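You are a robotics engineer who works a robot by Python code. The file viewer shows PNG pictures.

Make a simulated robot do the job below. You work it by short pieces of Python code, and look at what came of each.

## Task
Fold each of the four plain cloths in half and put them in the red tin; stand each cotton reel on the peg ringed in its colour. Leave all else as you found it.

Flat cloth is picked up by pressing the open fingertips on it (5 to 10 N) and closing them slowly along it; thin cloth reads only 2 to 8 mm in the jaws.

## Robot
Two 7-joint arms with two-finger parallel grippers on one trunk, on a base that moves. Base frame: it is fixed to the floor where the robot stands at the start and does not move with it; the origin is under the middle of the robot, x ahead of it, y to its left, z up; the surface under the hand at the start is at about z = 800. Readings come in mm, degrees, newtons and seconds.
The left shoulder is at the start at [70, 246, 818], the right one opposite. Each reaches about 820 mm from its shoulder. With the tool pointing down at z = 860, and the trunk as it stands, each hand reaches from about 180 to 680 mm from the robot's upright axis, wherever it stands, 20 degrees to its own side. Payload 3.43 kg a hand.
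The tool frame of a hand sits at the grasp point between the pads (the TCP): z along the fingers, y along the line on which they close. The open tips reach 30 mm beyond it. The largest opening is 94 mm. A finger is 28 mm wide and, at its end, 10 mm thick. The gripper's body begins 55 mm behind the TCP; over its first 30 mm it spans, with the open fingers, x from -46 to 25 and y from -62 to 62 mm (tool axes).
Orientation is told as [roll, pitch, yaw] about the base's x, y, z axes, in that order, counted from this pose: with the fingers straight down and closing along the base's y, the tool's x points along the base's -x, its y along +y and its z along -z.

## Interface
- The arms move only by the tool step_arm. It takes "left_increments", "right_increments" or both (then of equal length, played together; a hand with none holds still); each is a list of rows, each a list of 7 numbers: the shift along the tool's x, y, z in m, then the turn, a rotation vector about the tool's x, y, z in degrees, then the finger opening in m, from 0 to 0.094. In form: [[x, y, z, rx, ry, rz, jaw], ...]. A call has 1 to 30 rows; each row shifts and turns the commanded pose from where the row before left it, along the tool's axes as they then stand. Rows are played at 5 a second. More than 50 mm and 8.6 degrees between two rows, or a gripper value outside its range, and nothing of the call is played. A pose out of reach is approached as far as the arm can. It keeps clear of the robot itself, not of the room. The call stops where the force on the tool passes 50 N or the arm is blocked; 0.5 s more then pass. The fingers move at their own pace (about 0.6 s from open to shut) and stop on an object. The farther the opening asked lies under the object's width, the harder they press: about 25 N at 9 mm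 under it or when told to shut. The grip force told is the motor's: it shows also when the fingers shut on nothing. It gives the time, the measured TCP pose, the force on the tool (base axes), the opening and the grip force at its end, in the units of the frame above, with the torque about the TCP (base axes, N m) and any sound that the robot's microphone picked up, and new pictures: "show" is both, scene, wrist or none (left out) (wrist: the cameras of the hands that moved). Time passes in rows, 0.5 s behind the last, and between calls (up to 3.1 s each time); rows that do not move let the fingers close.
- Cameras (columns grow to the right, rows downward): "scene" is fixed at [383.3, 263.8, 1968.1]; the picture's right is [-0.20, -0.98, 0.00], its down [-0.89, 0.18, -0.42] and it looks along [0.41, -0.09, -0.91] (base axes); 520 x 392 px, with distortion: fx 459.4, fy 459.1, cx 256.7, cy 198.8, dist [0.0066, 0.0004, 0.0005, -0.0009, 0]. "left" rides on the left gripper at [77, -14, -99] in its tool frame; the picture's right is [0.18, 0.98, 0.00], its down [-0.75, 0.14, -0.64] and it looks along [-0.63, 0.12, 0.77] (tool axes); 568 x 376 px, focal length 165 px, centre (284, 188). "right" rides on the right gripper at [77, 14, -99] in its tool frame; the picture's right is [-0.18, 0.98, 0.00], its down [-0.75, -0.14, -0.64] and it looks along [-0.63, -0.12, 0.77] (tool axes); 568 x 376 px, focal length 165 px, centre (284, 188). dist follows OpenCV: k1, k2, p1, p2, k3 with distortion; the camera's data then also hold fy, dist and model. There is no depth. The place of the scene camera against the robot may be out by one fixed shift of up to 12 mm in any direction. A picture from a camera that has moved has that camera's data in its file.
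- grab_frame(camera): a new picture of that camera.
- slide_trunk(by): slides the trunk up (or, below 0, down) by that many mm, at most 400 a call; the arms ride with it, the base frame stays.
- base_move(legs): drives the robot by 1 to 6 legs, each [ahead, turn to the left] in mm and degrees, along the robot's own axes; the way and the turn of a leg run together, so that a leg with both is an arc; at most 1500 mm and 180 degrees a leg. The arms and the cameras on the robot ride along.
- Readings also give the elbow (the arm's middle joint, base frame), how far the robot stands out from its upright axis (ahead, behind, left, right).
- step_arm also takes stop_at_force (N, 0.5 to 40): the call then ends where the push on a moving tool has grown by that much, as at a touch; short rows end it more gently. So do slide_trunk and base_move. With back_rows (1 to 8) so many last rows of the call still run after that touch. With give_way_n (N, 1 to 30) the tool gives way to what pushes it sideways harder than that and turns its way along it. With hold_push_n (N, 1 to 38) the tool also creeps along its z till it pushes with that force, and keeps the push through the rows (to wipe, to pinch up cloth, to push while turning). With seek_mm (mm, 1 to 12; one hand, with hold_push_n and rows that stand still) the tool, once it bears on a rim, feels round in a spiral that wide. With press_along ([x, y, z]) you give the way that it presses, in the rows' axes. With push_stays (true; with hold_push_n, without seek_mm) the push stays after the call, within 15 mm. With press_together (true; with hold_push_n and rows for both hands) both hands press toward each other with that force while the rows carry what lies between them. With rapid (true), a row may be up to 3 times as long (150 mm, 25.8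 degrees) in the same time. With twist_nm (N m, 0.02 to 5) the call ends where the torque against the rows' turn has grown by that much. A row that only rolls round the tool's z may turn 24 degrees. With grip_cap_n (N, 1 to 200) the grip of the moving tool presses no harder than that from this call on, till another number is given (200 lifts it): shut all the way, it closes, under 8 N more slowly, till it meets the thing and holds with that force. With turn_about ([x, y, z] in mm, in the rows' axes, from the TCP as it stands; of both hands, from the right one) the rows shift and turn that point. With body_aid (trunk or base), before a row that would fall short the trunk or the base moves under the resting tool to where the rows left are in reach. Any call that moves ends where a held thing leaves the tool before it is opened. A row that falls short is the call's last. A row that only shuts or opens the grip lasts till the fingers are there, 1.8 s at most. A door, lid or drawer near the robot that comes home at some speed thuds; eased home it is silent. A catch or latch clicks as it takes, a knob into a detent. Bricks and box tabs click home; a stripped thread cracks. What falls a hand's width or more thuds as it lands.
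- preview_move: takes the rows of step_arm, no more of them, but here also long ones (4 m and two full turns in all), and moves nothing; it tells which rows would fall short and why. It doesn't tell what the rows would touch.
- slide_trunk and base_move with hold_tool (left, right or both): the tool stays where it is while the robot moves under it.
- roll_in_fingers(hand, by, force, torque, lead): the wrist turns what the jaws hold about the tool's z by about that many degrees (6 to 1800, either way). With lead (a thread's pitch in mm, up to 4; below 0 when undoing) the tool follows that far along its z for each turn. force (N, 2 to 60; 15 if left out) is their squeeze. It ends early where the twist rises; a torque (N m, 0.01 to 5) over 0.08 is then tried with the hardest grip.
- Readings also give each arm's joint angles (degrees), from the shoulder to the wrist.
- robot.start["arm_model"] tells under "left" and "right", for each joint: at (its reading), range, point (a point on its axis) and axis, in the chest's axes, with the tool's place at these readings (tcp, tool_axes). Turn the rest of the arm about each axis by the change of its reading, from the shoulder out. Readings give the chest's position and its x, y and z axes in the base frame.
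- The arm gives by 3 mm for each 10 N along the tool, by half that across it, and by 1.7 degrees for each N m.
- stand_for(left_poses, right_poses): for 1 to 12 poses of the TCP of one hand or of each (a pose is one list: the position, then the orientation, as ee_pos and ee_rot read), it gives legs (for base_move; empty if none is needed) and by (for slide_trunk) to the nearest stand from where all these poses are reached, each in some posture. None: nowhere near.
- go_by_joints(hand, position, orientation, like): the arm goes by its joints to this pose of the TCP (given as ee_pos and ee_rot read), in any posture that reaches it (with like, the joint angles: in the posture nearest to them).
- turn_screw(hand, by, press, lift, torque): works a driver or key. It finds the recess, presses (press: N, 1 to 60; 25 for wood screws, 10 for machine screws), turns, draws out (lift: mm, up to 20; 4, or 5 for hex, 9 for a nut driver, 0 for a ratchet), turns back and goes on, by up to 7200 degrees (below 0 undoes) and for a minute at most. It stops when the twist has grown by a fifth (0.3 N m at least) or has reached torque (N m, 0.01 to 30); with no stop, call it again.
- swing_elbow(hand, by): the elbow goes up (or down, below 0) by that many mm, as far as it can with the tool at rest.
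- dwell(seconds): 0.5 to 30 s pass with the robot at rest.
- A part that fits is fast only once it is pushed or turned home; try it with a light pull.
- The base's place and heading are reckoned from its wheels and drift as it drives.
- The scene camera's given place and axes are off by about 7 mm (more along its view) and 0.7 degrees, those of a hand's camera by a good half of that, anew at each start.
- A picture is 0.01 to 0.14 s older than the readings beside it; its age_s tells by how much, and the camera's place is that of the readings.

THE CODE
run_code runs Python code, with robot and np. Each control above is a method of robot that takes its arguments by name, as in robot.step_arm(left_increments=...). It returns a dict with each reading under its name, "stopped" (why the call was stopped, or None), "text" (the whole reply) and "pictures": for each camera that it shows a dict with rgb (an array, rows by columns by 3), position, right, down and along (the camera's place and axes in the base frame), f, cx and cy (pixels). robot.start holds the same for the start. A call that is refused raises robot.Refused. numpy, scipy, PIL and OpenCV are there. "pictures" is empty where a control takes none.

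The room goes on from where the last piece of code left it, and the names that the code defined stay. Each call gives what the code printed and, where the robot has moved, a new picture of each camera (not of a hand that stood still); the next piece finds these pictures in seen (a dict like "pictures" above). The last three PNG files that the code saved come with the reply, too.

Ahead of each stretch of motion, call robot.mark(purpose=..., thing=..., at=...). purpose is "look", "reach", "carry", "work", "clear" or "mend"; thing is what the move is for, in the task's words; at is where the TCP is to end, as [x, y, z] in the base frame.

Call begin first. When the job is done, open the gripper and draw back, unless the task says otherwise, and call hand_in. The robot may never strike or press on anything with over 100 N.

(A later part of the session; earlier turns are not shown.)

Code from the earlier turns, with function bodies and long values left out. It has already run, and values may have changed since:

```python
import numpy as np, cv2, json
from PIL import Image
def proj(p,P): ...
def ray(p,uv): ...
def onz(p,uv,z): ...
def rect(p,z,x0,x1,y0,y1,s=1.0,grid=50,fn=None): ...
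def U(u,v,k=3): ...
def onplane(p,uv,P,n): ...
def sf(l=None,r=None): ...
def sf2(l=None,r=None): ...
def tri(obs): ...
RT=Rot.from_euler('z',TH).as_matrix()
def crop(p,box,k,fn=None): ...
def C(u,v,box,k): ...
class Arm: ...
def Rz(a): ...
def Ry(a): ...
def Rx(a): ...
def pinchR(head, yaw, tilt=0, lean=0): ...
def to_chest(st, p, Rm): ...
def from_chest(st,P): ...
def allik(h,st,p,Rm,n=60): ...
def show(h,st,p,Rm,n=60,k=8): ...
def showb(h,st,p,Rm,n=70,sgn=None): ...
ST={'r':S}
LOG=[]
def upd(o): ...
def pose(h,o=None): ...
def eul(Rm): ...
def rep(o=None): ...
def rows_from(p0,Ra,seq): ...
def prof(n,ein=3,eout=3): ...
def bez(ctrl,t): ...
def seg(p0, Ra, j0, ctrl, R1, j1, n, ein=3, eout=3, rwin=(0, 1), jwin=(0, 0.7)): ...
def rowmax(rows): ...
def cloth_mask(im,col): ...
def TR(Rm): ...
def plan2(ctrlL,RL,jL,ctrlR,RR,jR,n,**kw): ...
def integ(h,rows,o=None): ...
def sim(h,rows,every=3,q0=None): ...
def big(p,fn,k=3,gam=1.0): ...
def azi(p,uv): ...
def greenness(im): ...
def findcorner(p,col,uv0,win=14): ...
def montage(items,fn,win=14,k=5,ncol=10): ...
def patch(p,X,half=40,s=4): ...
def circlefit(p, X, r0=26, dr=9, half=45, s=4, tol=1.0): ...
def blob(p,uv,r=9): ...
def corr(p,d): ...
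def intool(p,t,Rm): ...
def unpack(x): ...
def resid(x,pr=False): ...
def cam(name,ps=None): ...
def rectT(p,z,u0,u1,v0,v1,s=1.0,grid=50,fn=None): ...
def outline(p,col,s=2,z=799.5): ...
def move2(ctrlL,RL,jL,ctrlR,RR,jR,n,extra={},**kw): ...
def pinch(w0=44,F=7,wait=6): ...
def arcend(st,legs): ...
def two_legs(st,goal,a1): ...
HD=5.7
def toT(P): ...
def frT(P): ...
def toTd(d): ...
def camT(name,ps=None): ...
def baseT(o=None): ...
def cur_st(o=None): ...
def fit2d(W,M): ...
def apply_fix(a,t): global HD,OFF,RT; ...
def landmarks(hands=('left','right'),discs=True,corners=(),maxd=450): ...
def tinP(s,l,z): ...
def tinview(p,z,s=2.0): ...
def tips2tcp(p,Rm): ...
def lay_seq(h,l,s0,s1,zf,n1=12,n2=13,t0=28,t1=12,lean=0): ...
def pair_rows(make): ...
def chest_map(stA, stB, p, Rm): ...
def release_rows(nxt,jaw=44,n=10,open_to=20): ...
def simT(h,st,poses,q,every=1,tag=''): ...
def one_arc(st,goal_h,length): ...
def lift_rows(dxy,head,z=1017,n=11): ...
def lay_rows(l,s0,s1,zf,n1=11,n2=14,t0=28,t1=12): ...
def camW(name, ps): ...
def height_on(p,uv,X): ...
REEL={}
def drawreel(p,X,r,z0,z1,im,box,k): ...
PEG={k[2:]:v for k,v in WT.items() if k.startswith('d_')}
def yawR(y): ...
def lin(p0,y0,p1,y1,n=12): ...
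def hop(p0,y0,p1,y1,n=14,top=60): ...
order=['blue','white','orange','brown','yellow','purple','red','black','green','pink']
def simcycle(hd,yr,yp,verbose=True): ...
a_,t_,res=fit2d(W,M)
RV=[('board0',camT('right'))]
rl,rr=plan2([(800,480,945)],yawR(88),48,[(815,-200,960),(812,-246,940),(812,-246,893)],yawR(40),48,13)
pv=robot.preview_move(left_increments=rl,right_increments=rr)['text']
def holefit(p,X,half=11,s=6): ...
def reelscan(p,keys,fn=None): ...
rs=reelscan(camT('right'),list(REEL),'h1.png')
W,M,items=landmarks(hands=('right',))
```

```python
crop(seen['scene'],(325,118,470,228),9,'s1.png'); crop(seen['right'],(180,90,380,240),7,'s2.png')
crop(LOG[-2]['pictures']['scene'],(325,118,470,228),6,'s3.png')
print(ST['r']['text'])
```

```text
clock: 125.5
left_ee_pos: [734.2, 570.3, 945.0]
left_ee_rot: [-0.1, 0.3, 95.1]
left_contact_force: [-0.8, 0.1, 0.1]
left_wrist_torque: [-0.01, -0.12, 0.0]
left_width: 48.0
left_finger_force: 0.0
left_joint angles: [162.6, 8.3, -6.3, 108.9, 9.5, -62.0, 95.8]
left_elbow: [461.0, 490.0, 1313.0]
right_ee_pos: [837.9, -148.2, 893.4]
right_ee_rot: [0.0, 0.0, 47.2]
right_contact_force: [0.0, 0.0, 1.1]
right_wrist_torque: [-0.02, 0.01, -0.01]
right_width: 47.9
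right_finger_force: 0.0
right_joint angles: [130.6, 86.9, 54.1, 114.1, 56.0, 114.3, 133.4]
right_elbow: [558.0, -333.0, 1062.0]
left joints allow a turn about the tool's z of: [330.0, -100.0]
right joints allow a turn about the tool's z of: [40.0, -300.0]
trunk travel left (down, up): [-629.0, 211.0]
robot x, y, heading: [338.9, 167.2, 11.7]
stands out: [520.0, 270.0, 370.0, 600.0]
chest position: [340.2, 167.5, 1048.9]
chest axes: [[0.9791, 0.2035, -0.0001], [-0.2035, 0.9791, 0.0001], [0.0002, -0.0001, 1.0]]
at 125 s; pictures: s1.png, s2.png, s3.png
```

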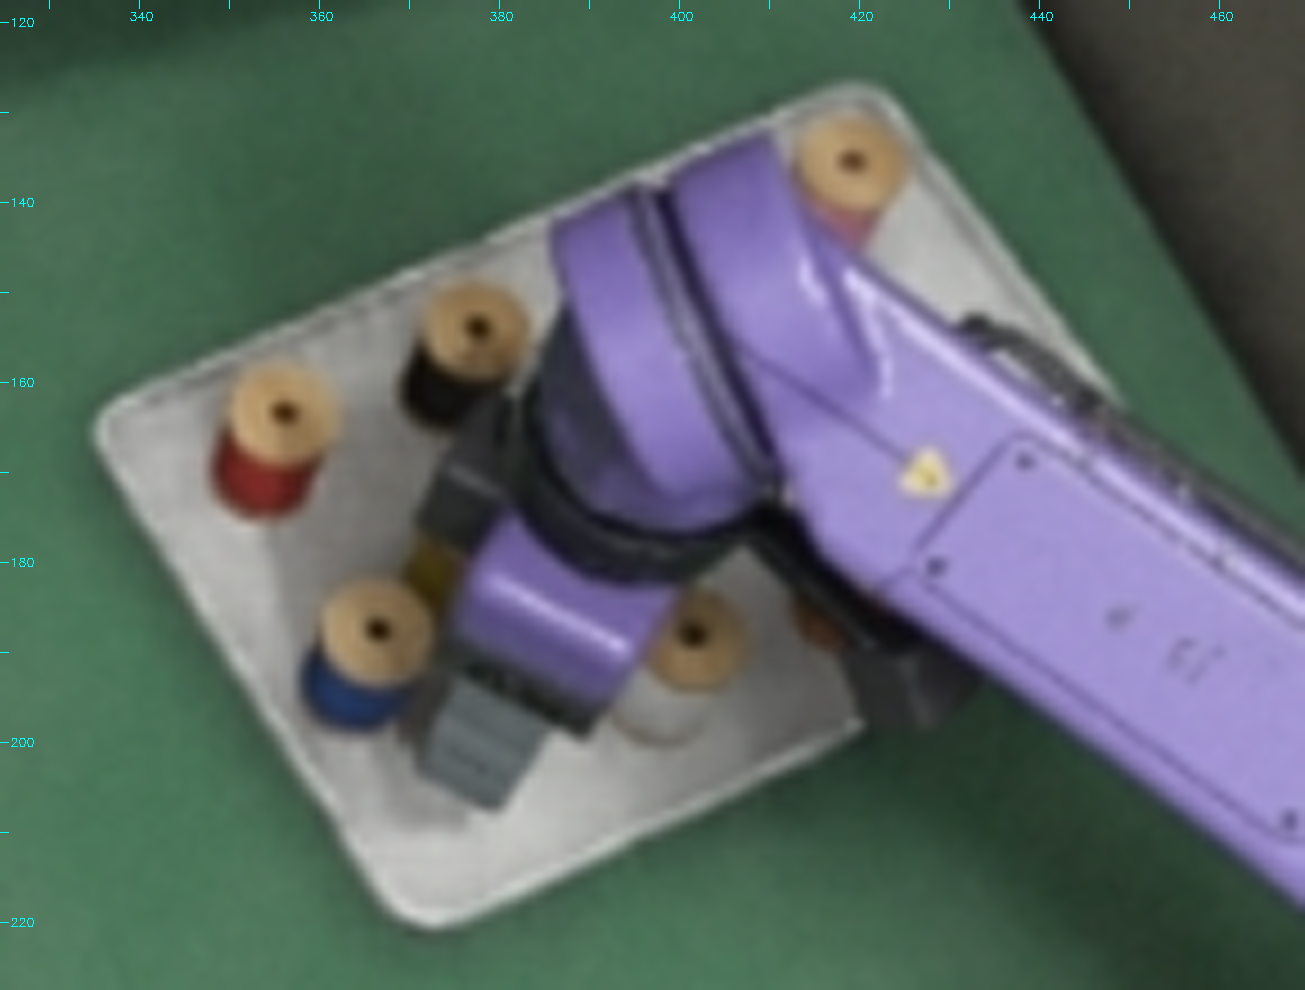

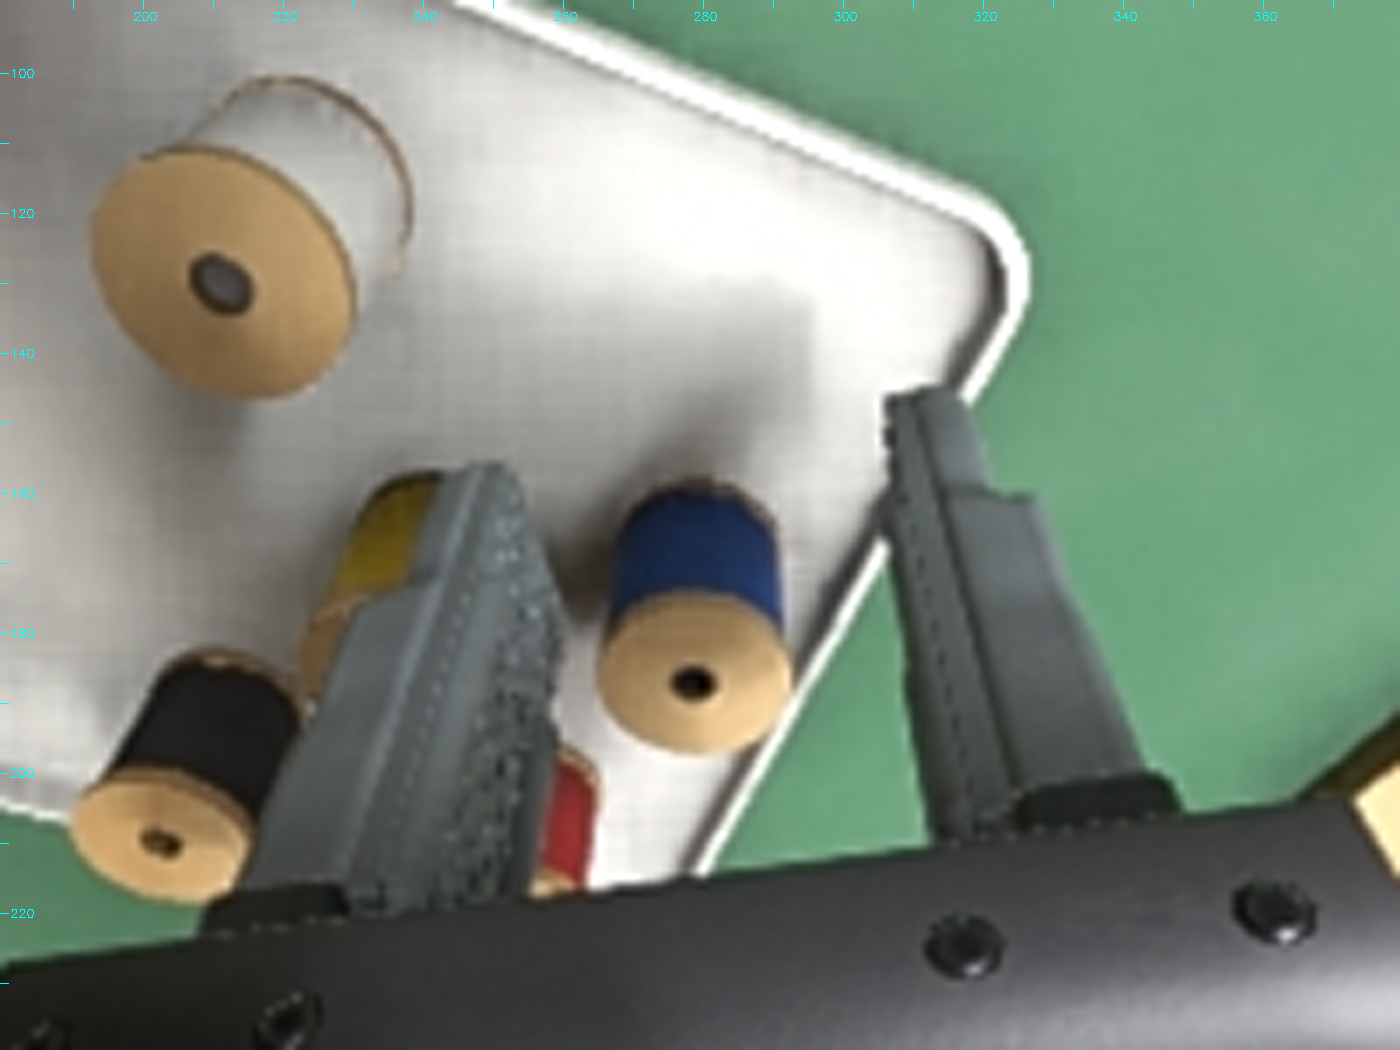

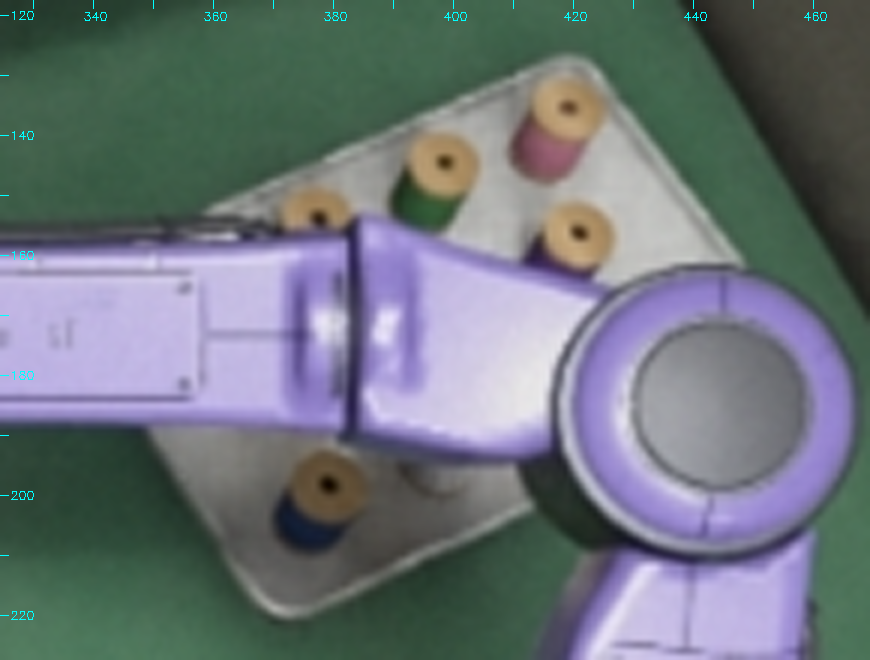

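```python
p=camT('right'); X=onz(p,C(693,682,(180,90),7),845.5); print(X,onz(camT('scene'),C(378,629,(325,118),9),845.5))
REEL['blue']=X; rs2=reelscan(p,['blue'])
REEL['blue']=rs2['blue'][0][0]
for k in('black','green','pink','purple','orange','white'): REEL[k]=rs[k][0][0]
REEL['brown']=rs['brown'][1][0]
LEFT=list(REEL)
def clearance(c,yaw,others,outer=41,inner=17):
    m=99
    for X in others:
        d=(np.asarray(X)-c)[:2]@Rz(yaw)[:2,:2]; ax=max(abs(d[0])-14,0); ay=max(abs(d[1])-outer,inner-abs(d[1]),0); m=min(m,np.hypot(ax,ay)-17)
    return m
for k in order:
    oth=[REEL[j] for j in order[order.index(k)+1:]]
    print(k,[round(clearance(REEL[k],y,oth)) for y in range(20,101,10)])
def plan1(ctrl,yaw,jaw,n,start=None,**kw):
    p0,Ra=start or pose('right'); s=seg(p0,Ra,ST['r']['right_width'],[frT(c) for c in ctrl],TR(yawR(yaw)),jaw,n,**kw); return s
def run1(seq,**kw):
    p0,Ra=pose('right'); rows=rows_from(p0,Ra,seq); return upd(robot.step_arm(right_increments=rows,**kw))
def rep1(o=None):
    o=o or ST['r']; h='right'
    print('t',o['clock'],'stopped',o['stopped'],'T',toT(o[h+'_ee_pos']),'rot',np.array(o[h+'_ee_rot'])-[0,0,HD],'F',o[h+'_contact_force'],'w',o[h+'_width'],'gf',o[h+'_finger_force'],'q',np.round(o[h+'_joint angles']),'elb',toT(o[h+'_elbow']).round(),[l for l in o['text'].split('\n') if 'sound' in l or 'heard' in l])
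X=REEL['blue']
robot.mark(purpose='reach',thing='blue cotton reel',at=list(frT((X[0],X[1],850))))
o=run1(plan1([(X[0],X[1],893),(X[0],X[1],884)],75,48,7,ein=2,eout=2)); rep1(o)
```

```text
[ 851.7 -228.4  845.5] [ 852.6 -226.7  845.5]
blue hole (array([0.4, 0.3]), np.float64(3.8), 90) rim (array([-1.6,  0.8]), np.float64(18.5), 53) dist 128
blue [-8, -7, -9, -9, -4, 3, 9, 14, 17]
white [10, 9, 12, 17, 24, 29, 22, 15, 11]
orange [10, 9, 10, 9, 10, 11, 9, 9, 12]
brown [35, 38, 40, 36, 33, 27, 20, 14, 10]
yellow [20, 14, 10, 9, 11, 11, 10, 9, 11]
purple [20, 14, 10, 9, 11, 11, 10, 9, 10]
red [12, 11, 14, 19, 26, 32, 37, 40, 42]
black [10, 9, 12, 17, 24, 30, 35, 38, 40]
green [10, 9, 12, 17, 24, 31, 35, 38, 40]
pink [99, 99, 99, 99, 99, 99, 99, 99, 99]
t 127.2 stopped None T [ 852.7 -227.9  883.6] rot [ 0.2  0.2 74.8] F [0.1, 0.2, 1.2] w 47.9 gf 0.0 q [127.  76.  52. 106.  65. 105. 104.] elb [ 553. -377. 1091.] []
at 127 s; pictures: scene, right
```

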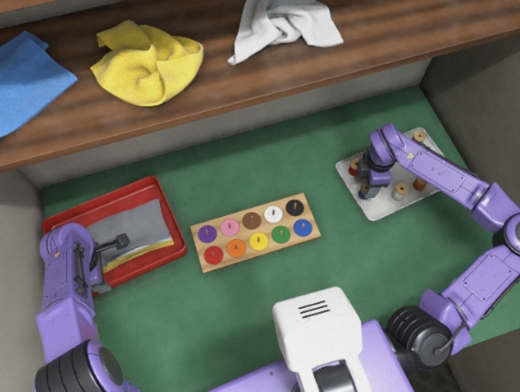

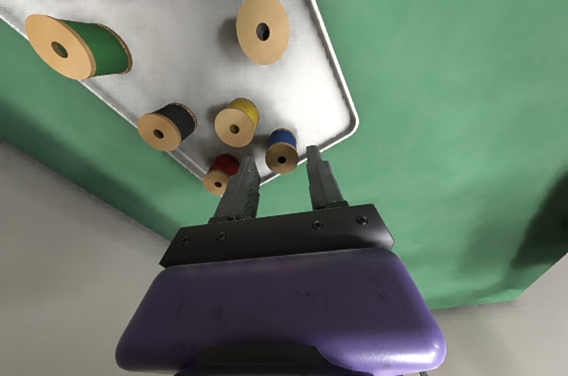

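```python
rs=reelscan(camT('right'),['blue','yellow','red','black','white','green'],'h2.png')
def accept(rs,keys=None,tol=3.5):
    ok=[]
    for k,(a,b) in rs.items():
        if keys and k not in keys: continue
        if a is not None and a[2]>=70 and np.linalg.norm(a[0]-REEL[k])<tol: REEL[k]=a[0]; ok.append(k)
    return ok
ok=accept(rs,['blue','yellow','red']); print(ok)
ZG=850.
def grab(k,yaw,n=5,rwin=(0,0.3)):
    X=REEL[k]; z=toT(pose('right')[0])[2]
    s=plan1([(X[0],X[1],z-4),(X[0],X[1],z-8),(X[0],X[1],ZG)],yaw,48,n,ein=2,eout=2,rwin=rwin)
    s+=[(s[-1][0],s[-1][1],j) for j in(48,38,22)]
    return run1(s)
if 'blue' in ok:
    X=REEL['blue']
    s=plan1([(X[0],X[1],878)],95,48,3,ein=0,eout=0)
    s+=seg(s[-1][0],s[-1][1],48,[frT((X[0],X[1],ZG))],s[-1][1],48,4,ein=1,eout=2)
    s+=[(s[-1][0],s[-1][1],j) for j in(48,38,22)]
    o=run1(s); rep1(o)
```

```text
blue hole (array([-0.1,  0.2]), np.float64(4.1), 90) rim (array([-0.1, -0. ]), np.float64(16.7), 59) dist 83
yellow hole (array([-0.1, -0.8]), np.float64(4.1), 90) rim (array([-0.2, -0.8]), np.float64(16.9), 78) dist 69
red hole (array([-0.4, -1.4]), np.float64(3.9), 88) rim (array([-0.5, -1.6]), np.float64(16.9), 34) dist 138
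black hole (array([-0. ,  0.6]), np.float64(4.2), 90) rim (array([-0.1,  0.7]), np.float64(17.0), 48) dist 127
white hole None rim (array([-0.1,  0.3]), np.float64(16.8), 65) dist 17
green hole (array([-0.2,  0.5]), np.float64(4.2), 90) rim (array([-0.2,  0.7]), np.float64(16.8), 71) dist 152
['blue', 'yellow', 'red']
t 129.8 stopped None T [ 851.2 -227.7  850. ] rot [-0.2 -0.1 95.3] F [0.1, 0.5, 0.8] w 33.2 gf 24.9 q [125.  76.  50. 107.  66.  98.  87.] elb [ 554. -378. 1085.] []
at 130 s; pictures: scene, right, h2.png
```

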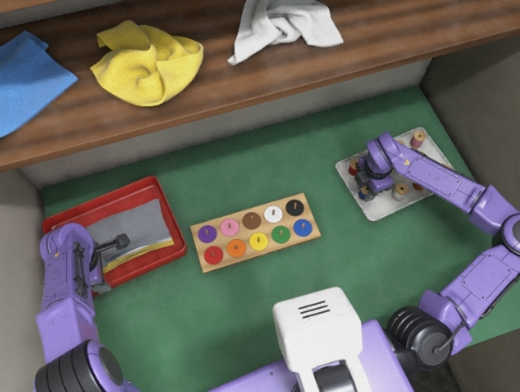

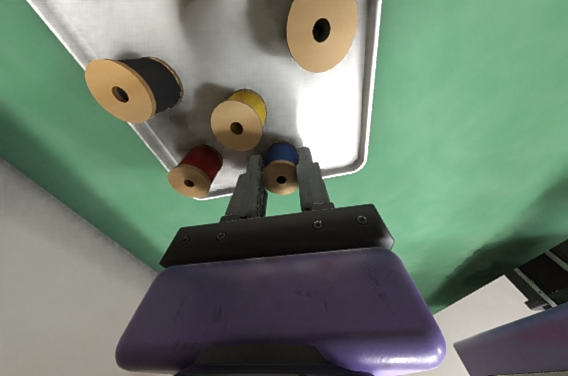

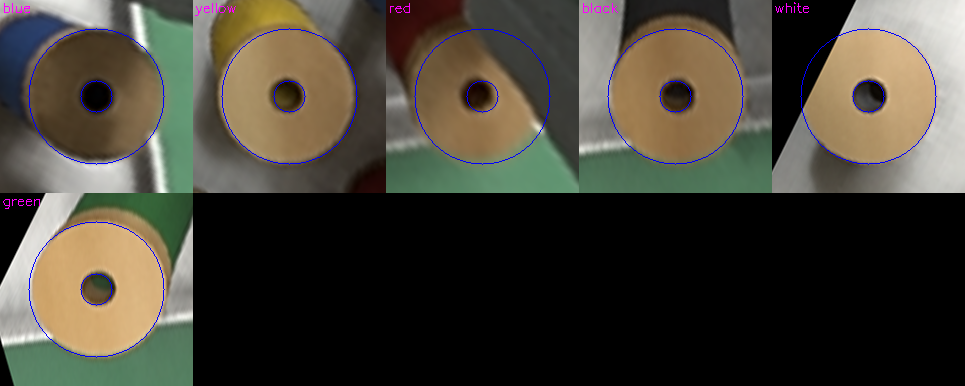

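```python
def toolT():
    p,Rm=pose('right'); return toT(p),RT.T@Rm
def inhand(ztool,ps=None,fn=None):
    # the held reel's top hole, in tool axes
    p=intool(cam('right',ps),*pose('right')); X=np.array([0,0,ztool]); a=holefit(p,X); b=circlefit(p,X,r0=17,dr=3.5,half=25,tol=0.4)
    print('in hand: hole',None if a is None else (a[0][:2],round(a[1],1),int(a[2])),'rim',None if b is None else (b[0][:2],round(b[1],1),int(b[2])))
    return a[0][:2] if a is not None and a[2]>=65 else None
HELD={}
def carry(k,yaw=90,top=62):
    t,Rm=toolT(); HELD['ztop']=t[2]-845.5; HELD['zbot']=t[2]-804.6
    off=inhand(HELD['ztop']); 
    if off is None: print('no hole found'); return None
    HELD['off']=off; R1=yawR(yaw); g=np.r_[PEG[k][:2],0]-R1@np.r_[off,0]; g[2]=844+9+HELD['zbot']
    d=np.linalg.norm((g-t)[:2]); n=int(np.clip(round(8+d/48),11,22)); zt=g[2]+top
    s=seg(*pose('right'),22,[frT(c) for c in[(t[0],t[1],t[2]+70),(t[0],t[1],zt+15),(g[0],g[1],zt),(g[0],g[1],zt-15),g]],TR(R1),22,n,ein=3,eout=4,rwin=(0.15,0.85))
    P=np.array([toT(x[0]) for x in s]); far=(np.linalg.norm((P-t)[:,:2],axis=1)>8)&(np.linalg.norm((P-g)[:,:2],axis=1)>8)
    print('lowest reel bottom on the way',round(P[far,2].min()-HELD['zbot']),rowmax(rows_from(*pose('right'),s)))
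    robot.mark(purpose='carry',thing=k+' cotton reel',at=list(frT((g[0],g[1],812.6+HELD['zbot']))))
    o=run1(s,show='both'); rep1(o); return o
o=carry('blue')
def boardcheck(ps=None,skip=(),verbose=True):
    p=camT('right',ps); W=[];M=[]
    for k,X in PEG.items():
        if k in skip or (X-p['position'])@p['along']<10 or np.linalg.norm((X-p['position'])[:2])>260: continue
        o_=circlefit(p,X,r0=25,dr=5,half=35,tol=0.45)
        if o_ and o_[2]>=38 and abs(o_[1]-25)<0.8:
            W.append(X);M.append(o_[0])
            if verbose: print('  ',k,(o_[0]-X)[:2],round(o_[1],1),int(o_[2]))
    return np.array(W),np.array(M)
W,M=boardcheck(o['pictures']); inhand(HELD['ztop'],o['pictures'])
crop(o['pictures']['right'],(170,60,400,250),6,'c1.png')
```

```text
in hand: hole (array([-0.1,  0.7]), np.float64(4.0), 90) rim (array([1. , 1.3]), np.float64(17.8), 41)
lowest reel bottom on the way 883 (np.float64(36.5), np.float64(0.9), 12)
t 132.7 stopped None T [810.4 -28.1 898.2] rot [ 0.1 -0.1 90. ] F [-0.2, 0.1, 1.3] w 33.2 gf 25.0 q [119.  54.  65. 118.  74.  98. 124.] elb [ 638. -313. 1130.] []
   black [-0.   0.1] 25.6 80
in hand: hole (array([0.3, 0.8]), np.float64(4.1), 90) rim (array([1.6, 1.3]), np.float64(17.8), 47)
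at 133 s; pictures: scene, right, c1.png
```

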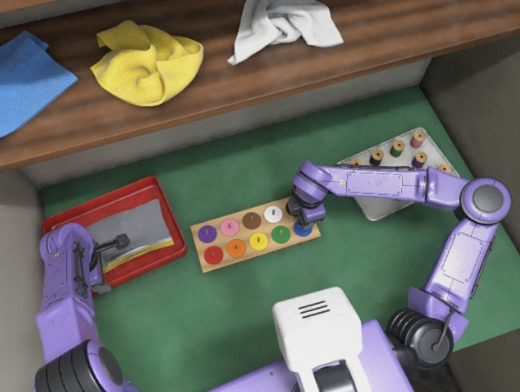

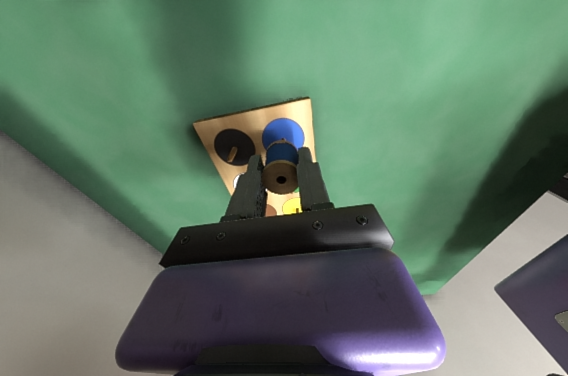

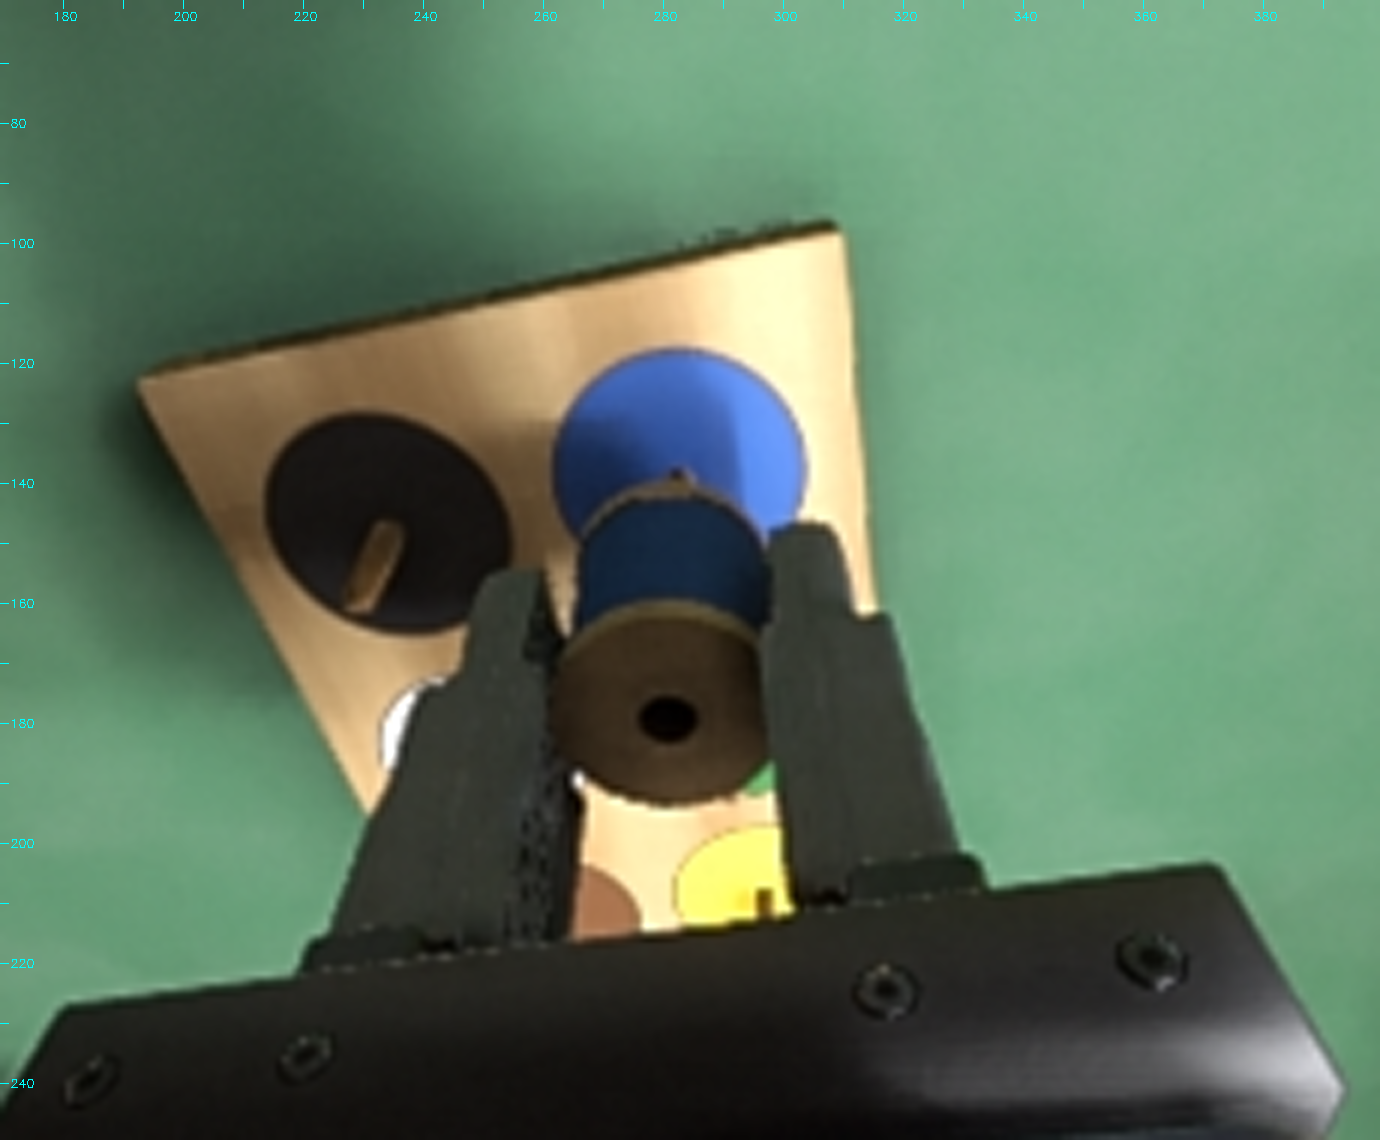

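```python
def insert(k,shift=(0,0),over=1.5):
    t,Rm=toolT(); yaw=np.degrees(np.arctan2(-Rm[1,0],-Rm[0,0])); R1=yawR(yaw)
    g=np.r_[PEG[k][:2]+shift,0]-R1@np.r_[HELD['off'],0]; zb=HELD['zbot']; zs=812.6+zb
    z=[t[2]-3.5,844+zb+1.5,844+zb-2,844+zb-6]
    z+=list(np.linspace(z[-1],zs+4,6)[1:])+[zs+1.5,zs-0.2,zs-over]
    s=[(frT((g[0],g[1],zz)),TR(R1),22) for zz in z]
    o=run1(s,stop_at_force=4,show='both'); rep1(o); print('reel bottom at',round(toolT()[0][2]-zb,1)); return o
o=insert('blue'); inhand(HELD['ztop'],o['pictures']); crop(o['pictures']['right'],(170,60,400,250),5,'c2.png')
```

```text
t 135.7 stopped stopped in row 12 (right hand): the force on the tool changed by as much as was asked; the commanded pose now lies on the row's line, as far along as the tool got T [810.4 -28.5 860.2] rot [ 0.  -0.1 90. ] F [0.0, 0.1, 2.2] w 33.2 gf 25.1 q [114.  54.  63. 118.  72.  93. 127.] elb [ 644. -313. 1117.] []
reel bottom at 814.8
in hand: hole (array([0.1, 0.8]), np.float64(4.1), 90) rim (array([1.4, 1.4]), np.float64(17.7), 56)
at 136 s; pictures: scene, right, c2.png
```

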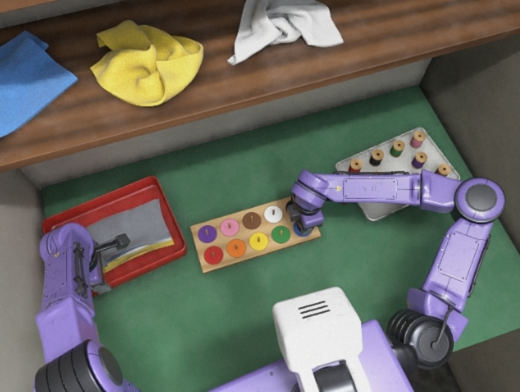

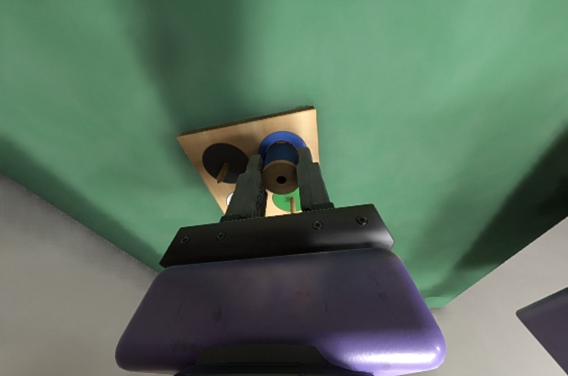

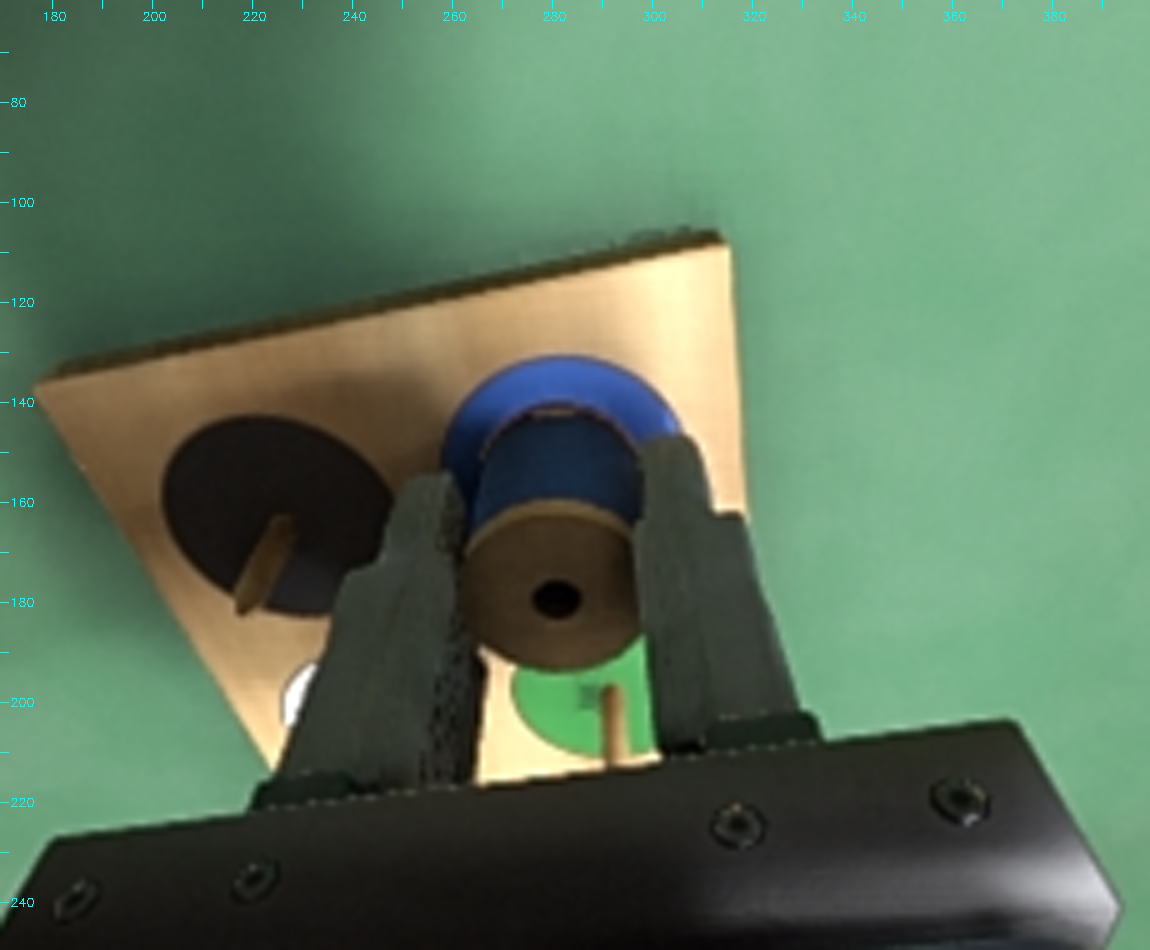

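```python
YAW={'white':65,'orange':45,'brown':35,'yellow':60,'purple':40,'red':75,'black':70,'green':65,'pink':40}
DONE=['blue']
def to_next(k,prev):
    t,Rm=toolT(); p0,Ra=pose('right'); X=REEL[k]; g=np.array([X[0],X[1],884.]); d=np.linalg.norm((g-t)[:2]); n=int(np.clip(round(8+d/48),11,22))
    s=[(p0,Ra,43),(p0,Ra,43)]
    s+=seg(p0,Ra,43,[frT(c) for c in[(t[0],t[1],t[2]+62),(t[0],t[1],960),(g[0],g[1],935),(g[0],g[1],910),g]],TR(yawR(YAW[k])),48,n,ein=3,eout=3,rwin=(0.2,0.9),jwin=(0.3,0.6))
    P=np.array([toT(x[0]) for x in s]); near=np.linalg.norm((P-t)[:,:2],axis=1)
    print('offset when tips pass the reel top',round(float(np.interp(887,P[2:7,2],near[2:7])),1),rowmax(rows_from(p0,Ra,s)))
    robot.mark(purpose='clear',thing=prev+' cotton reel',at=list(frT((t[0],t[1],900))))
    return s
def go_next(k,prev):
    s=to_next(k,prev); robot.mark(purpose='reach',thing=k+' cotton reel',at=list(frT((REEL[k][0],REEL[k][1],ZG))))
    o=run1(s,show='both'); rep1(o); return o
s=to_next('white','blue'); print(np.array([toT(x[0]) for x in s]))
```

```text
offset when tips pass the reel top 3.3 (np.float64(32.7), np.float64(3.3), 16)
[[ 810.4  -28.5  860.2]
 [ 810.4  -28.5  860.2]
 [ 810.4  -28.5  866.4]
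 [ 810.4  -29.5  881.4]
 [ 810.7  -38.3  903.3]
 [ 811.8  -65.2  921.3]
 [ 813.   -96.8  929.4]
 [ 814.2 -129.3  932.7]
 [ 815.5 -162.   933.3]
 [ 816.7 -194.7  931.7]
 [ 817.9 -227.3  928.2]
 [ 819.2 -259.5  922.6]
 [ 820.4 -290.8  913.3]
 [ 821.1 -310.6  901.2]
 [ 821.3 -316.2  888.7]
 [ 821.3 -316.3  884. ]]
at 136 s; pictures: none, as the robot has not moved
```

```python
def letgo(prev):
    t,Rm=toolT(); p0,Ra=pose('right')
    robot.mark(purpose='clear',thing=prev+' cotton reel',at=list(p0))
    return run1([(p0,Ra,43)],show='none')
def go_next(k,prev):
    o=letgo(prev)
    if o['right_width']<40: print('not open',o['right_width']); return o
    t,Rm=toolT(); p0,Ra=pose('right'); X=REEL[k]; g=np.array([X[0],X[1],884.]); d=np.linalg.norm((g-t)[:2]); n=int(np.clip(round(7+d/48),11,22))
    s=seg(p0,Ra,43,[frT(c) for c in[(t[0],t[1],t[2]+40),(t[0],t[1],t[2]+70),(t[0],t[1],950),(g[0],g[1],935),(g[0],g[1],910),g]],TR(yawR(YAW[k])),48,n,ein=3,eout=3,rwin=(0.2,0.9),jwin=(0.3,0.31))
    print(rowmax(rows_from(p0,Ra,s)))
    robot.mark(purpose='reach',thing=k+' cotton reel',at=list(frT((X[0],X[1],ZG))))
    o=run1(s,show='both'); rep1(o); return o
o=go_next('white','blue')
LEFT=[k for k in order if k not in DONE]
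rs=reelscan(camT('right',o['pictures']),LEFT,'h3.png')
```

```text
(np.float64(36.3), np.float64(3.7), 13)
t 139.3 stopped None T [ 820.4 -315.9  884.7] rot [-0.3  0.1 65.1] F [-0.1, 0.2, 1.4] w 48.2 gf 0.0 q [135.  91.  50. 106.  52. 116.  96.] elb [ 495. -397. 1048.] []
white hole (array([-0.4, -0.3]), np.float64(4.0), 90) rim (array([-0.4, -0.5]), np.float64(16.6), 68) dist 84
orange hole (array([-0.4, -0.3]), np.float64(4.2), 90) rim (array([-0.6, -0.3]), np.float64(16.8), 67) dist 63
brown hole None rim (array([-0.6,  0. ]), np.float64(16.8), 46) dist 103
yellow hole (array([-0.2, -0.7]), np.float64(3.9), 85) rim (array([-0.1, -1.1]), np.float64(16.9), 52) dist 152
purple hole (array([-0.4, -0. ]), np.float64(4.1), 90) rim (array([-0.6, -0. ]), np.float64(16.8), 75) dist 130
red hole None rim None dist 221
black hole (array([1.8, 2.3]), np.float64(3.9), 26) rim (array([-0.5,  0.5]), np.float64(17.5), 38) dist 190
green hole (array([-0.5, -0.2]), np.float64(4.0), 86) rim (array([-0.4, -0.2]), np.float64(16.9), 73) dist 181
pink hole (array([-0.7,  0.1]), np.float64(4.2), 88) rim (array([-0.7,  0.1]), np.float64(16.9), 79) dist 199
at 139 s; pictures: scene, right, h3.png
```

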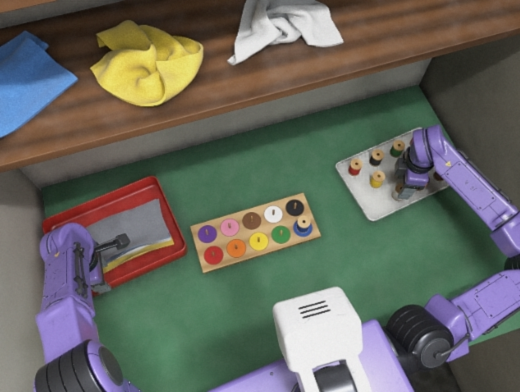

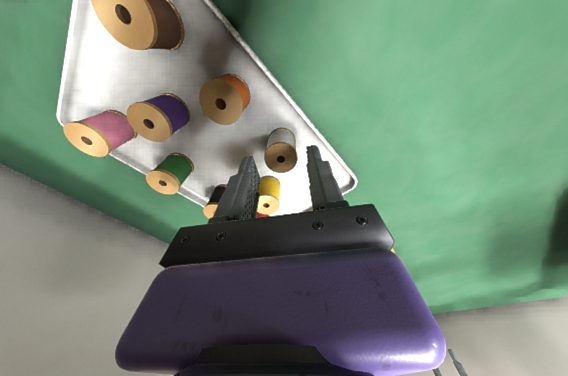

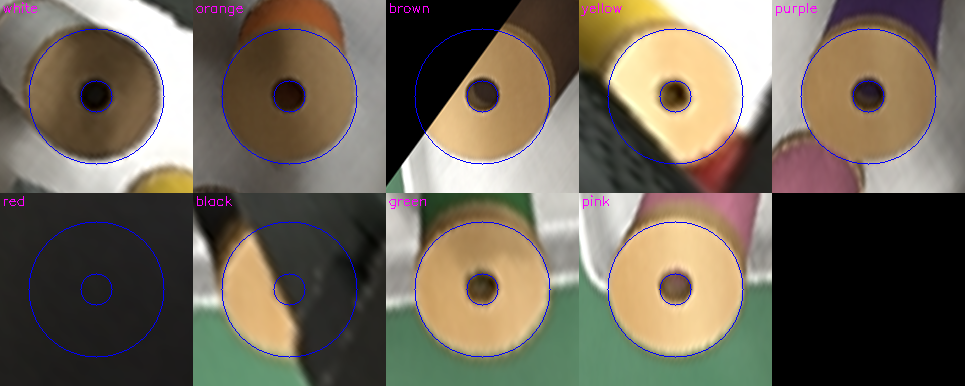

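```python
def grab(k):
    X=REEL[k]
    s=plan1([(X[0],X[1],876),(X[0],X[1],ZG)],YAW[k],48,5,ein=1,eout=2,jwin=(-1,0))
    s+=[(s[-1][0],s[-1][1],j) for j in(40,22)]
    o=run1(s,show='wrist'); rep1(o); return o
def carry(k,ps,yaw=90):
    t,Rm=toolT(); HELD['ztop']=t[2]-845.5; HELD['zbot']=t[2]-802.6
    off=inhand(HELD['ztop'],ps)
    if off is None or np.abs(off).max()>4: print('hole not seen well'); return None
    HELD['off']=off; R1=yawR(yaw); g=np.r_[PEG[k][:2],0]-R1@np.r_[off,0]; g[2]=844+7+HELD['zbot']
    d=np.linalg.norm((g-t)[:2]); n=int(np.clip(round(8+d/48),11,22)); zt=g[2]+52
    s=seg(*pose('right'),22,[frT(c) for c in[(t[0],t[1],t[2]+45),(t[0],t[1],t[2]+80),(t[0],t[1],zt+10),(g[0],g[1],zt),(g[0],g[1],zt-15),g]],TR(R1),22,n,ein=3,eout=4,rwin=(0.15,0.85))
    P=np.array([toT(x[0]) for x in s]); far=(np.linalg.norm((P-t)[:,:2],axis=1)>10)&(np.linalg.norm((P-g)[:,:2],axis=1)>10)
    rows=rows_from(*pose('right'),s); print('lowest reel bottom on the way',round(P[far,2].min()-HELD['zbot']),rowmax(rows))
    robot.mark(purpose='carry',thing=k+' cotton reel',at=list(frT((g[0],g[1],812.6+HELD['zbot']))))
    o=run1(s,show='both'); rep1(o); return o
def boardcheck(ps=None,skip=(),verbose=True):
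    p=camT('right',ps); W=[];M=[]
    for k,X in PEG.items():
        if k in skip or (X-p['position'])@p['along']<10 or np.linalg.norm((X-p['position'])[:2])>200: continue
        o_=circlefit(p,X,r0=25,dr=4,half=35,tol=0.45)
        if o_ and o_[2]>=36 and abs(o_[1]-25.2)<0.9:
            W.append(X);M.append(o_[0])
            if verbose: print('  ring',k,(o_[0]-X)[:2],round(o_[1],1),int(o_[2]))
    return np.array(W),np.array(M)
def insert(k,shift=(0,0)):
    t,Rm=toolT(); R1=yawR(90)
    g=np.r_[PEG[k][:2]+shift,0]-R1@np.r_[HELD['off'],0]; zb=HELD['zbot']; zs=812.6+zb
    z=[844+zb+3,844+zb-0.5,844+zb-4.5]
    z+=list(np.linspace(z[-1],zs+3.5,6)[1:])+[zs+1,zs-0.7,zs-2]
    s=[(frT((g[0],g[1],zz)),TR(R1),22) for zz in z]
    o=run1(s,stop_at_force=4,show='wrist'); rep1(o); b=toolT()[0][2]-zb; print('reel bottom at',round(b,1)); return o,b
def cycle(k,ps):
    rs=reelscan(camT('right',ps),[k])
    if k not in accept(rs,[k],tol=3): print('reel not where expected'); return False
    o=grab(k)
    if o['stopped'] or not 31<o['right_width']<35.5: print('grip odd'); return False
    o=carry(k,o['pictures'])
    if o is None or o['stopped']: return False
    W,M=boardcheck(o['pictures']); off=inhand(HELD['ztop'],o['pictures'])
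    if len(W)==0 or off is None: print('no check possible'); return False
    sh=np.median(M-W,0)[:2]
    if np.abs(sh).max()>2 or np.abs(off-HELD['off']).max()>1.5: print('shifted',sh,off); return False
    o,b=insert(k,sh*0.7); off=inhand(HELD['ztop'],o['pictures'])
    if b>814.5 or off is None or np.abs(off-HELD['off']).max()>2: print('not seated?'); return False
    DONE.append(k); return True
def do(k,nxt,ps):
    if cycle(k,ps) and nxt:
        o=go_next(nxt,k); reelscan(camT('right',o['pictures']),[nxt]); return o
o=do('white','orange',seen)
```

```text
white hole (array([-0.4, -0.3]), np.float64(4.0), 90) rim (array([-0.4, -0.6]), np.float64(16.6), 69) dist 84
t 141.5 stopped None T [ 821.5 -317.2  850.8] rot [ 0.2  0.2 65.1] F [0.1, 0.4, 2.8] w 32.0 gf 24.2 q [132.  91.  47. 105.  54. 109.  99.] elb [ 496. -397. 1046.] []
in hand: hole (array([-0.4,  0.7]), np.float64(4.1), 90) rim (array([0.8, 0.9]), np.float64(17.6), 44)
lowest reel bottom on the way 876 (np.float64(38.4), np.float64(3.2), 15)
t 144.9 stopped None T [872.3  34.  899.7] rot [-0.1 -0.1 89.8] F [0.0, 0.6, 1.3] w 32.0 gf 24.3 q [113.  37.  68.  99.  78.  96. 123.] elb [ 689. -244. 1137.] []
  ring black [-0.4 -0.1] 25.7 90
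  ring blue [-0.6  0. ] 26.0 52
  ring green [-0.5 -0.3] 26.0 90
  ring white [-0.4 -0.3] 25.0 64
  ring yellow [-0.5 -0.6] 24.8 40
in hand: hole (array([-0.4,  0.8]), np.float64(4.1), 90) rim (array([-0.4,  0.9]), np.float64(16.5), 56)
t 147.9 stopped stopped in row 11 (right hand): the force on the tool changed by as much as was asked; the commanded pose now lies on the row's line, as far along as the tool got T [871.4  33.8 861.1] rot [-0.1 -0.1 89.8] F [-0.1, 0.3, 2.0] w 32.0 gf 24.5 q [109.  37.  67. 100.  76.  92. 126.] elb [ 695. -244. 1120.] []
reel bottom at 812.9
in hand: hole (array([-0.3,  0.8]), np.float64(4.1), 90) rim (array([-0.3,  0.9]), np.float64(16.5), 57)
(np.float64(37.7), np.float64(5.1), 16)
t 151.8 stopped None T [ 832.5 -385.2  884.6] rot [ 0.   0.  45.3] F [0.1, 0.4, 1.6] w 48.0 gf 0.1 q [136.  90.  49.  93.  52. 116. 103.] elb [ 498. -396. 1051.] []
orange hole (array([-0.3, -1.1]), np.float64(4.0), 90) rim (array([-0.6, -1.4]), np.float64(16.6), 77) dist 83
at 152 s; pictures: scene, right
```

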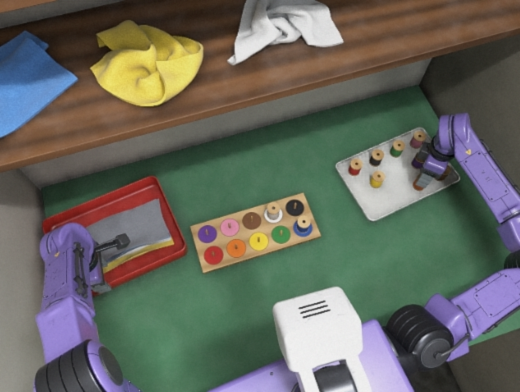

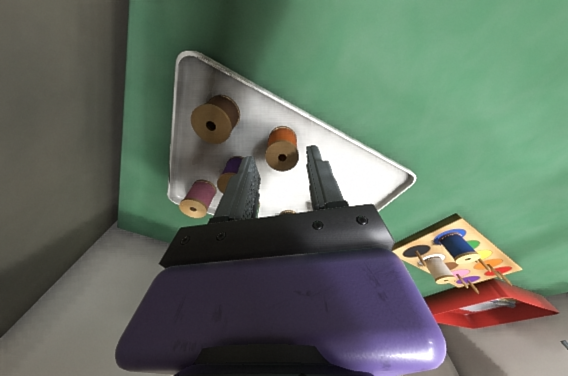

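```python
o=do('orange','brown',seen)
```

```text
orange hole (array([-0.4, -1.1]), np.float64(4.0), 90) rim (array([-0.6, -1.4]), np.float64(16.7), 79) dist 83
t 154.1 stopped None T [ 831.1 -386.4  849.8] rot [ 0.   0.1 44.8] F [-0.4, 0.1, 1.1] w 32.8 gf 24.4 q [133.  91.  46.  93.  55. 108. 107.] elb [ 496. -397. 1046.] []
in hand: hole (array([-0.1,  0.2]), np.float64(4.1), 90) rim (array([0.3, 0. ]), np.float64(16.6), 49)
lowest reel bottom on the way 855 (np.float64(40.3), np.float64(4.3), 19)
t 158.4 stopped None T [807.1 159.2 898.5] rot [ 0.   0.1 90.2] F [0.2, 0.1, 1.2] w 32.8 gf 25.3 q [112.  20.  74.  99.  81.  94. 141.] elb [ 717. -160. 1144.] []
  ring brown [0.  0.3] 26.0 90
  ring pink [-0.   0.2] 24.6 67
  ring yellow [-0.1 -0.1] 25.0 67
in hand: hole (array([-0.7,  0.5]), np.float64(4.2), 90) rim (array([-0.6,  0.5]), np.float64(16.6), 49)
t 160.8 stopped None T [809.7 158.6 859.2] rot [ 0.   0.  90.2] F [-0.1, -0.3, 4.6] w 32.8 gf 25.1 q [108.  19.  72.  99.  78.  90. 143.] elb [ 723. -157. 1125.] []
reel bottom at 812.0
in hand: hole (array([-0.5,  0.7]), np.float64(4.2), 90) rim (array([-0.5,  0.7]), np.float64(16.7), 55)
(np.float64(39.8), np.float64(4.7), 20)
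t 166.1 stopped None T [ 838.7 -453.3  882.3] rot [ 0.2  0.2 35. ] F [0.3, 0.3, 1.5] w 47.8 gf 0.1 q [134.  87.  47.  78.  55. 113. 103.] elb [ 510. -393. 1060.] []
brown hole (array([-0.4, -1.8]), np.float64(4.1), 88) rim (array([-0.8, -2. ]), np.float64(16.7), 70) dist 85
at 166 s; pictures: scene, right
```

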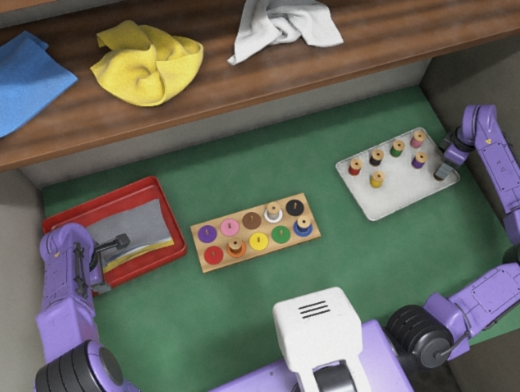

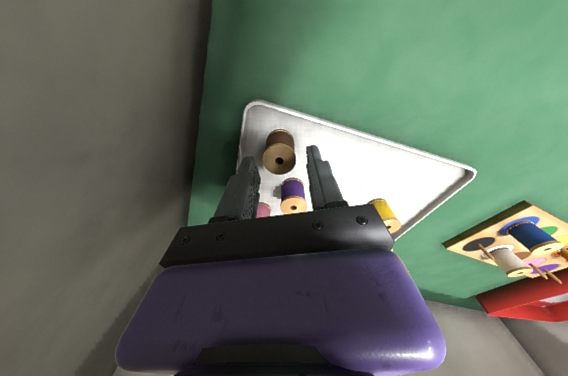

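```python
def obstacles(skip):
    ob=[(PEG[k][:2],17,855.5) if k in DONE else (PEG[k][:2],3,844) for k in PEG if k!=skip]
    return ob+[(REEL[k][:2],17,845.5) for k in REEL if k not in DONE and k!=skip]
def path_room(p0,s,zb,skip):
    P=np.array([toT(p0)]+[toT(x[0]) for x in s]); 
    Q=np.array([P[i]+(P[i+1]-P[i])*a for i in range(len(P)-1) for a in np.linspace(0,1,5)[:-1]])
    k=5; Qs=np.array([Q[max(0,i-k):i+k+1].mean(0) for i in range(len(Q))])   # the arm cuts corners a little
    m=99
    for c,r,zt in obstacles(skip):
        for A in(Q,Qs):
            dh=np.linalg.norm(A[:,:2]-c,axis=1)-r-17; dz=A[:,2]-zb-zt
            m=min(m,np.hypot(np.maximum(dh,0),np.maximum(dz,0)).min())
    return m
def carry(k,ps,yaw=90):
    t,Rm=toolT(); HELD['ztop']=t[2]-845.5; HELD['zbot']=t[2]-802.6
    off=inhand(HELD['ztop'],ps)
    if off is None or np.abs(off).max()>4: print('hole not seen well'); return None
    HELD['off']=off; R1=yawR(yaw); g=np.r_[PEG[k][:2],0]-R1@np.r_[off,0]; g[2]=844+8+HELD['zbot']
    d=np.linalg.norm((g-t)[:2]); n=int(np.clip(round(8+d/46),11,23))
    for up in(45,55,65,80):
        zt=g[2]+up
        s=seg(*pose('right'),22,[frT(c) for c in[(t[0],t[1],t[2]+55),(t[0],t[1],t[2]+90),(t[0],t[1],zt+15),(g[0],g[1],zt),(g[0],g[1],zt-8),g]],TR(R1),22,n,ein=3,eout=4,rwin=(0.15,0.85))
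        room=path_room(pose('right')[0],s,HELD['zbot'],k)
        if room>=15: break
    print('room',round(room),'up',up,rowmax(rows_from(*pose('right'),s)))
    robot.mark(purpose='carry',thing=k+' cotton reel',at=list(frT((g[0],g[1],812.6+HELD['zbot']))))
    o=run1(s,show='both'); rep1(o); return o
o=do('brown','yellow',seen)
```

```text
brown hole (array([-0.5, -1.8]), np.float64(4.0), 89) rim (array([-0.7, -2. ]), np.float64(16.7), 67) dist 85
t 168.2 stopped None T [ 839.7 -456.2  849.9] rot [ 0.1 -0.2 34.9] F [-0.1, 0.1, 1.8] w 31.3 gf 24.1 q [131.  87.  45.  78.  60. 105. 106.] elb [ 510. -393. 1057.] []
in hand: hole (array([-0.3,  0.1]), np.float64(4.1), 90) rim (array([1.2, 0.2]), np.float64(17.7), 37)
room 19 up 45 (np.float64(38.5), np.float64(4.9), 20)
t 172.6 stopped None T [872.1  95.8 898.7] rot [ 0.   0.1 90. ] F [0.1, 0.1, 1.0] w 31.0 gf 23.5 q [111.  27.  71.  93.  79.  96. 127.] elb [ 710. -194. 1138.] []
  ring brown [-0.1 -0.1] 25.9 60
  ring green [-0.2 -0.1] 25.9 90
  ring white [-0.  -0.1] 25.1 59
in hand: hole (array([-0.4,  0.8]), np.float64(4.1), 90) rim (array([-0.3,  0.8]), np.float64(16.4), 37)
t 175.6 stopped stopped in row 11 (right hand): the force on the tool changed by as much as was asked; the commanded pose now lies on the row's line, as far along as the tool got T [871.6  96.1 860.3] rot [ 0.   0.  89.9] F [-0.5, -0.2, 2.1] w 31.0 gf 24.0 q [107.  27.  69.  94.  78.  92. 130.] elb [ 717. -194. 1119.] []
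reel bottom at 813.0
in hand: hole (array([-0.6,  0.8]), np.float64(4.1), 90) rim (array([-0.5,  0.6]), np.float64(16.5), 41)
(np.float64(36.7), np.float64(3.7), 15)
t 179.5 stopped None T [ 875.1 -274.1  884. ] rot [ 0.2 -0.2 59.9] F [-0.4, 0.4, 1.7] w 48.0 gf 0.2 q [126.  75.  52.  97.  66. 104. 110.] elb [ 555. -376. 1092.] []
yellow hole (array([ 0.3, -0.4]), np.float64(4.0), 90) rim (array([ 0. , -0.8]), np.float64(16.7), 75) dist 85
at 179 s; pictures: scene, right
```

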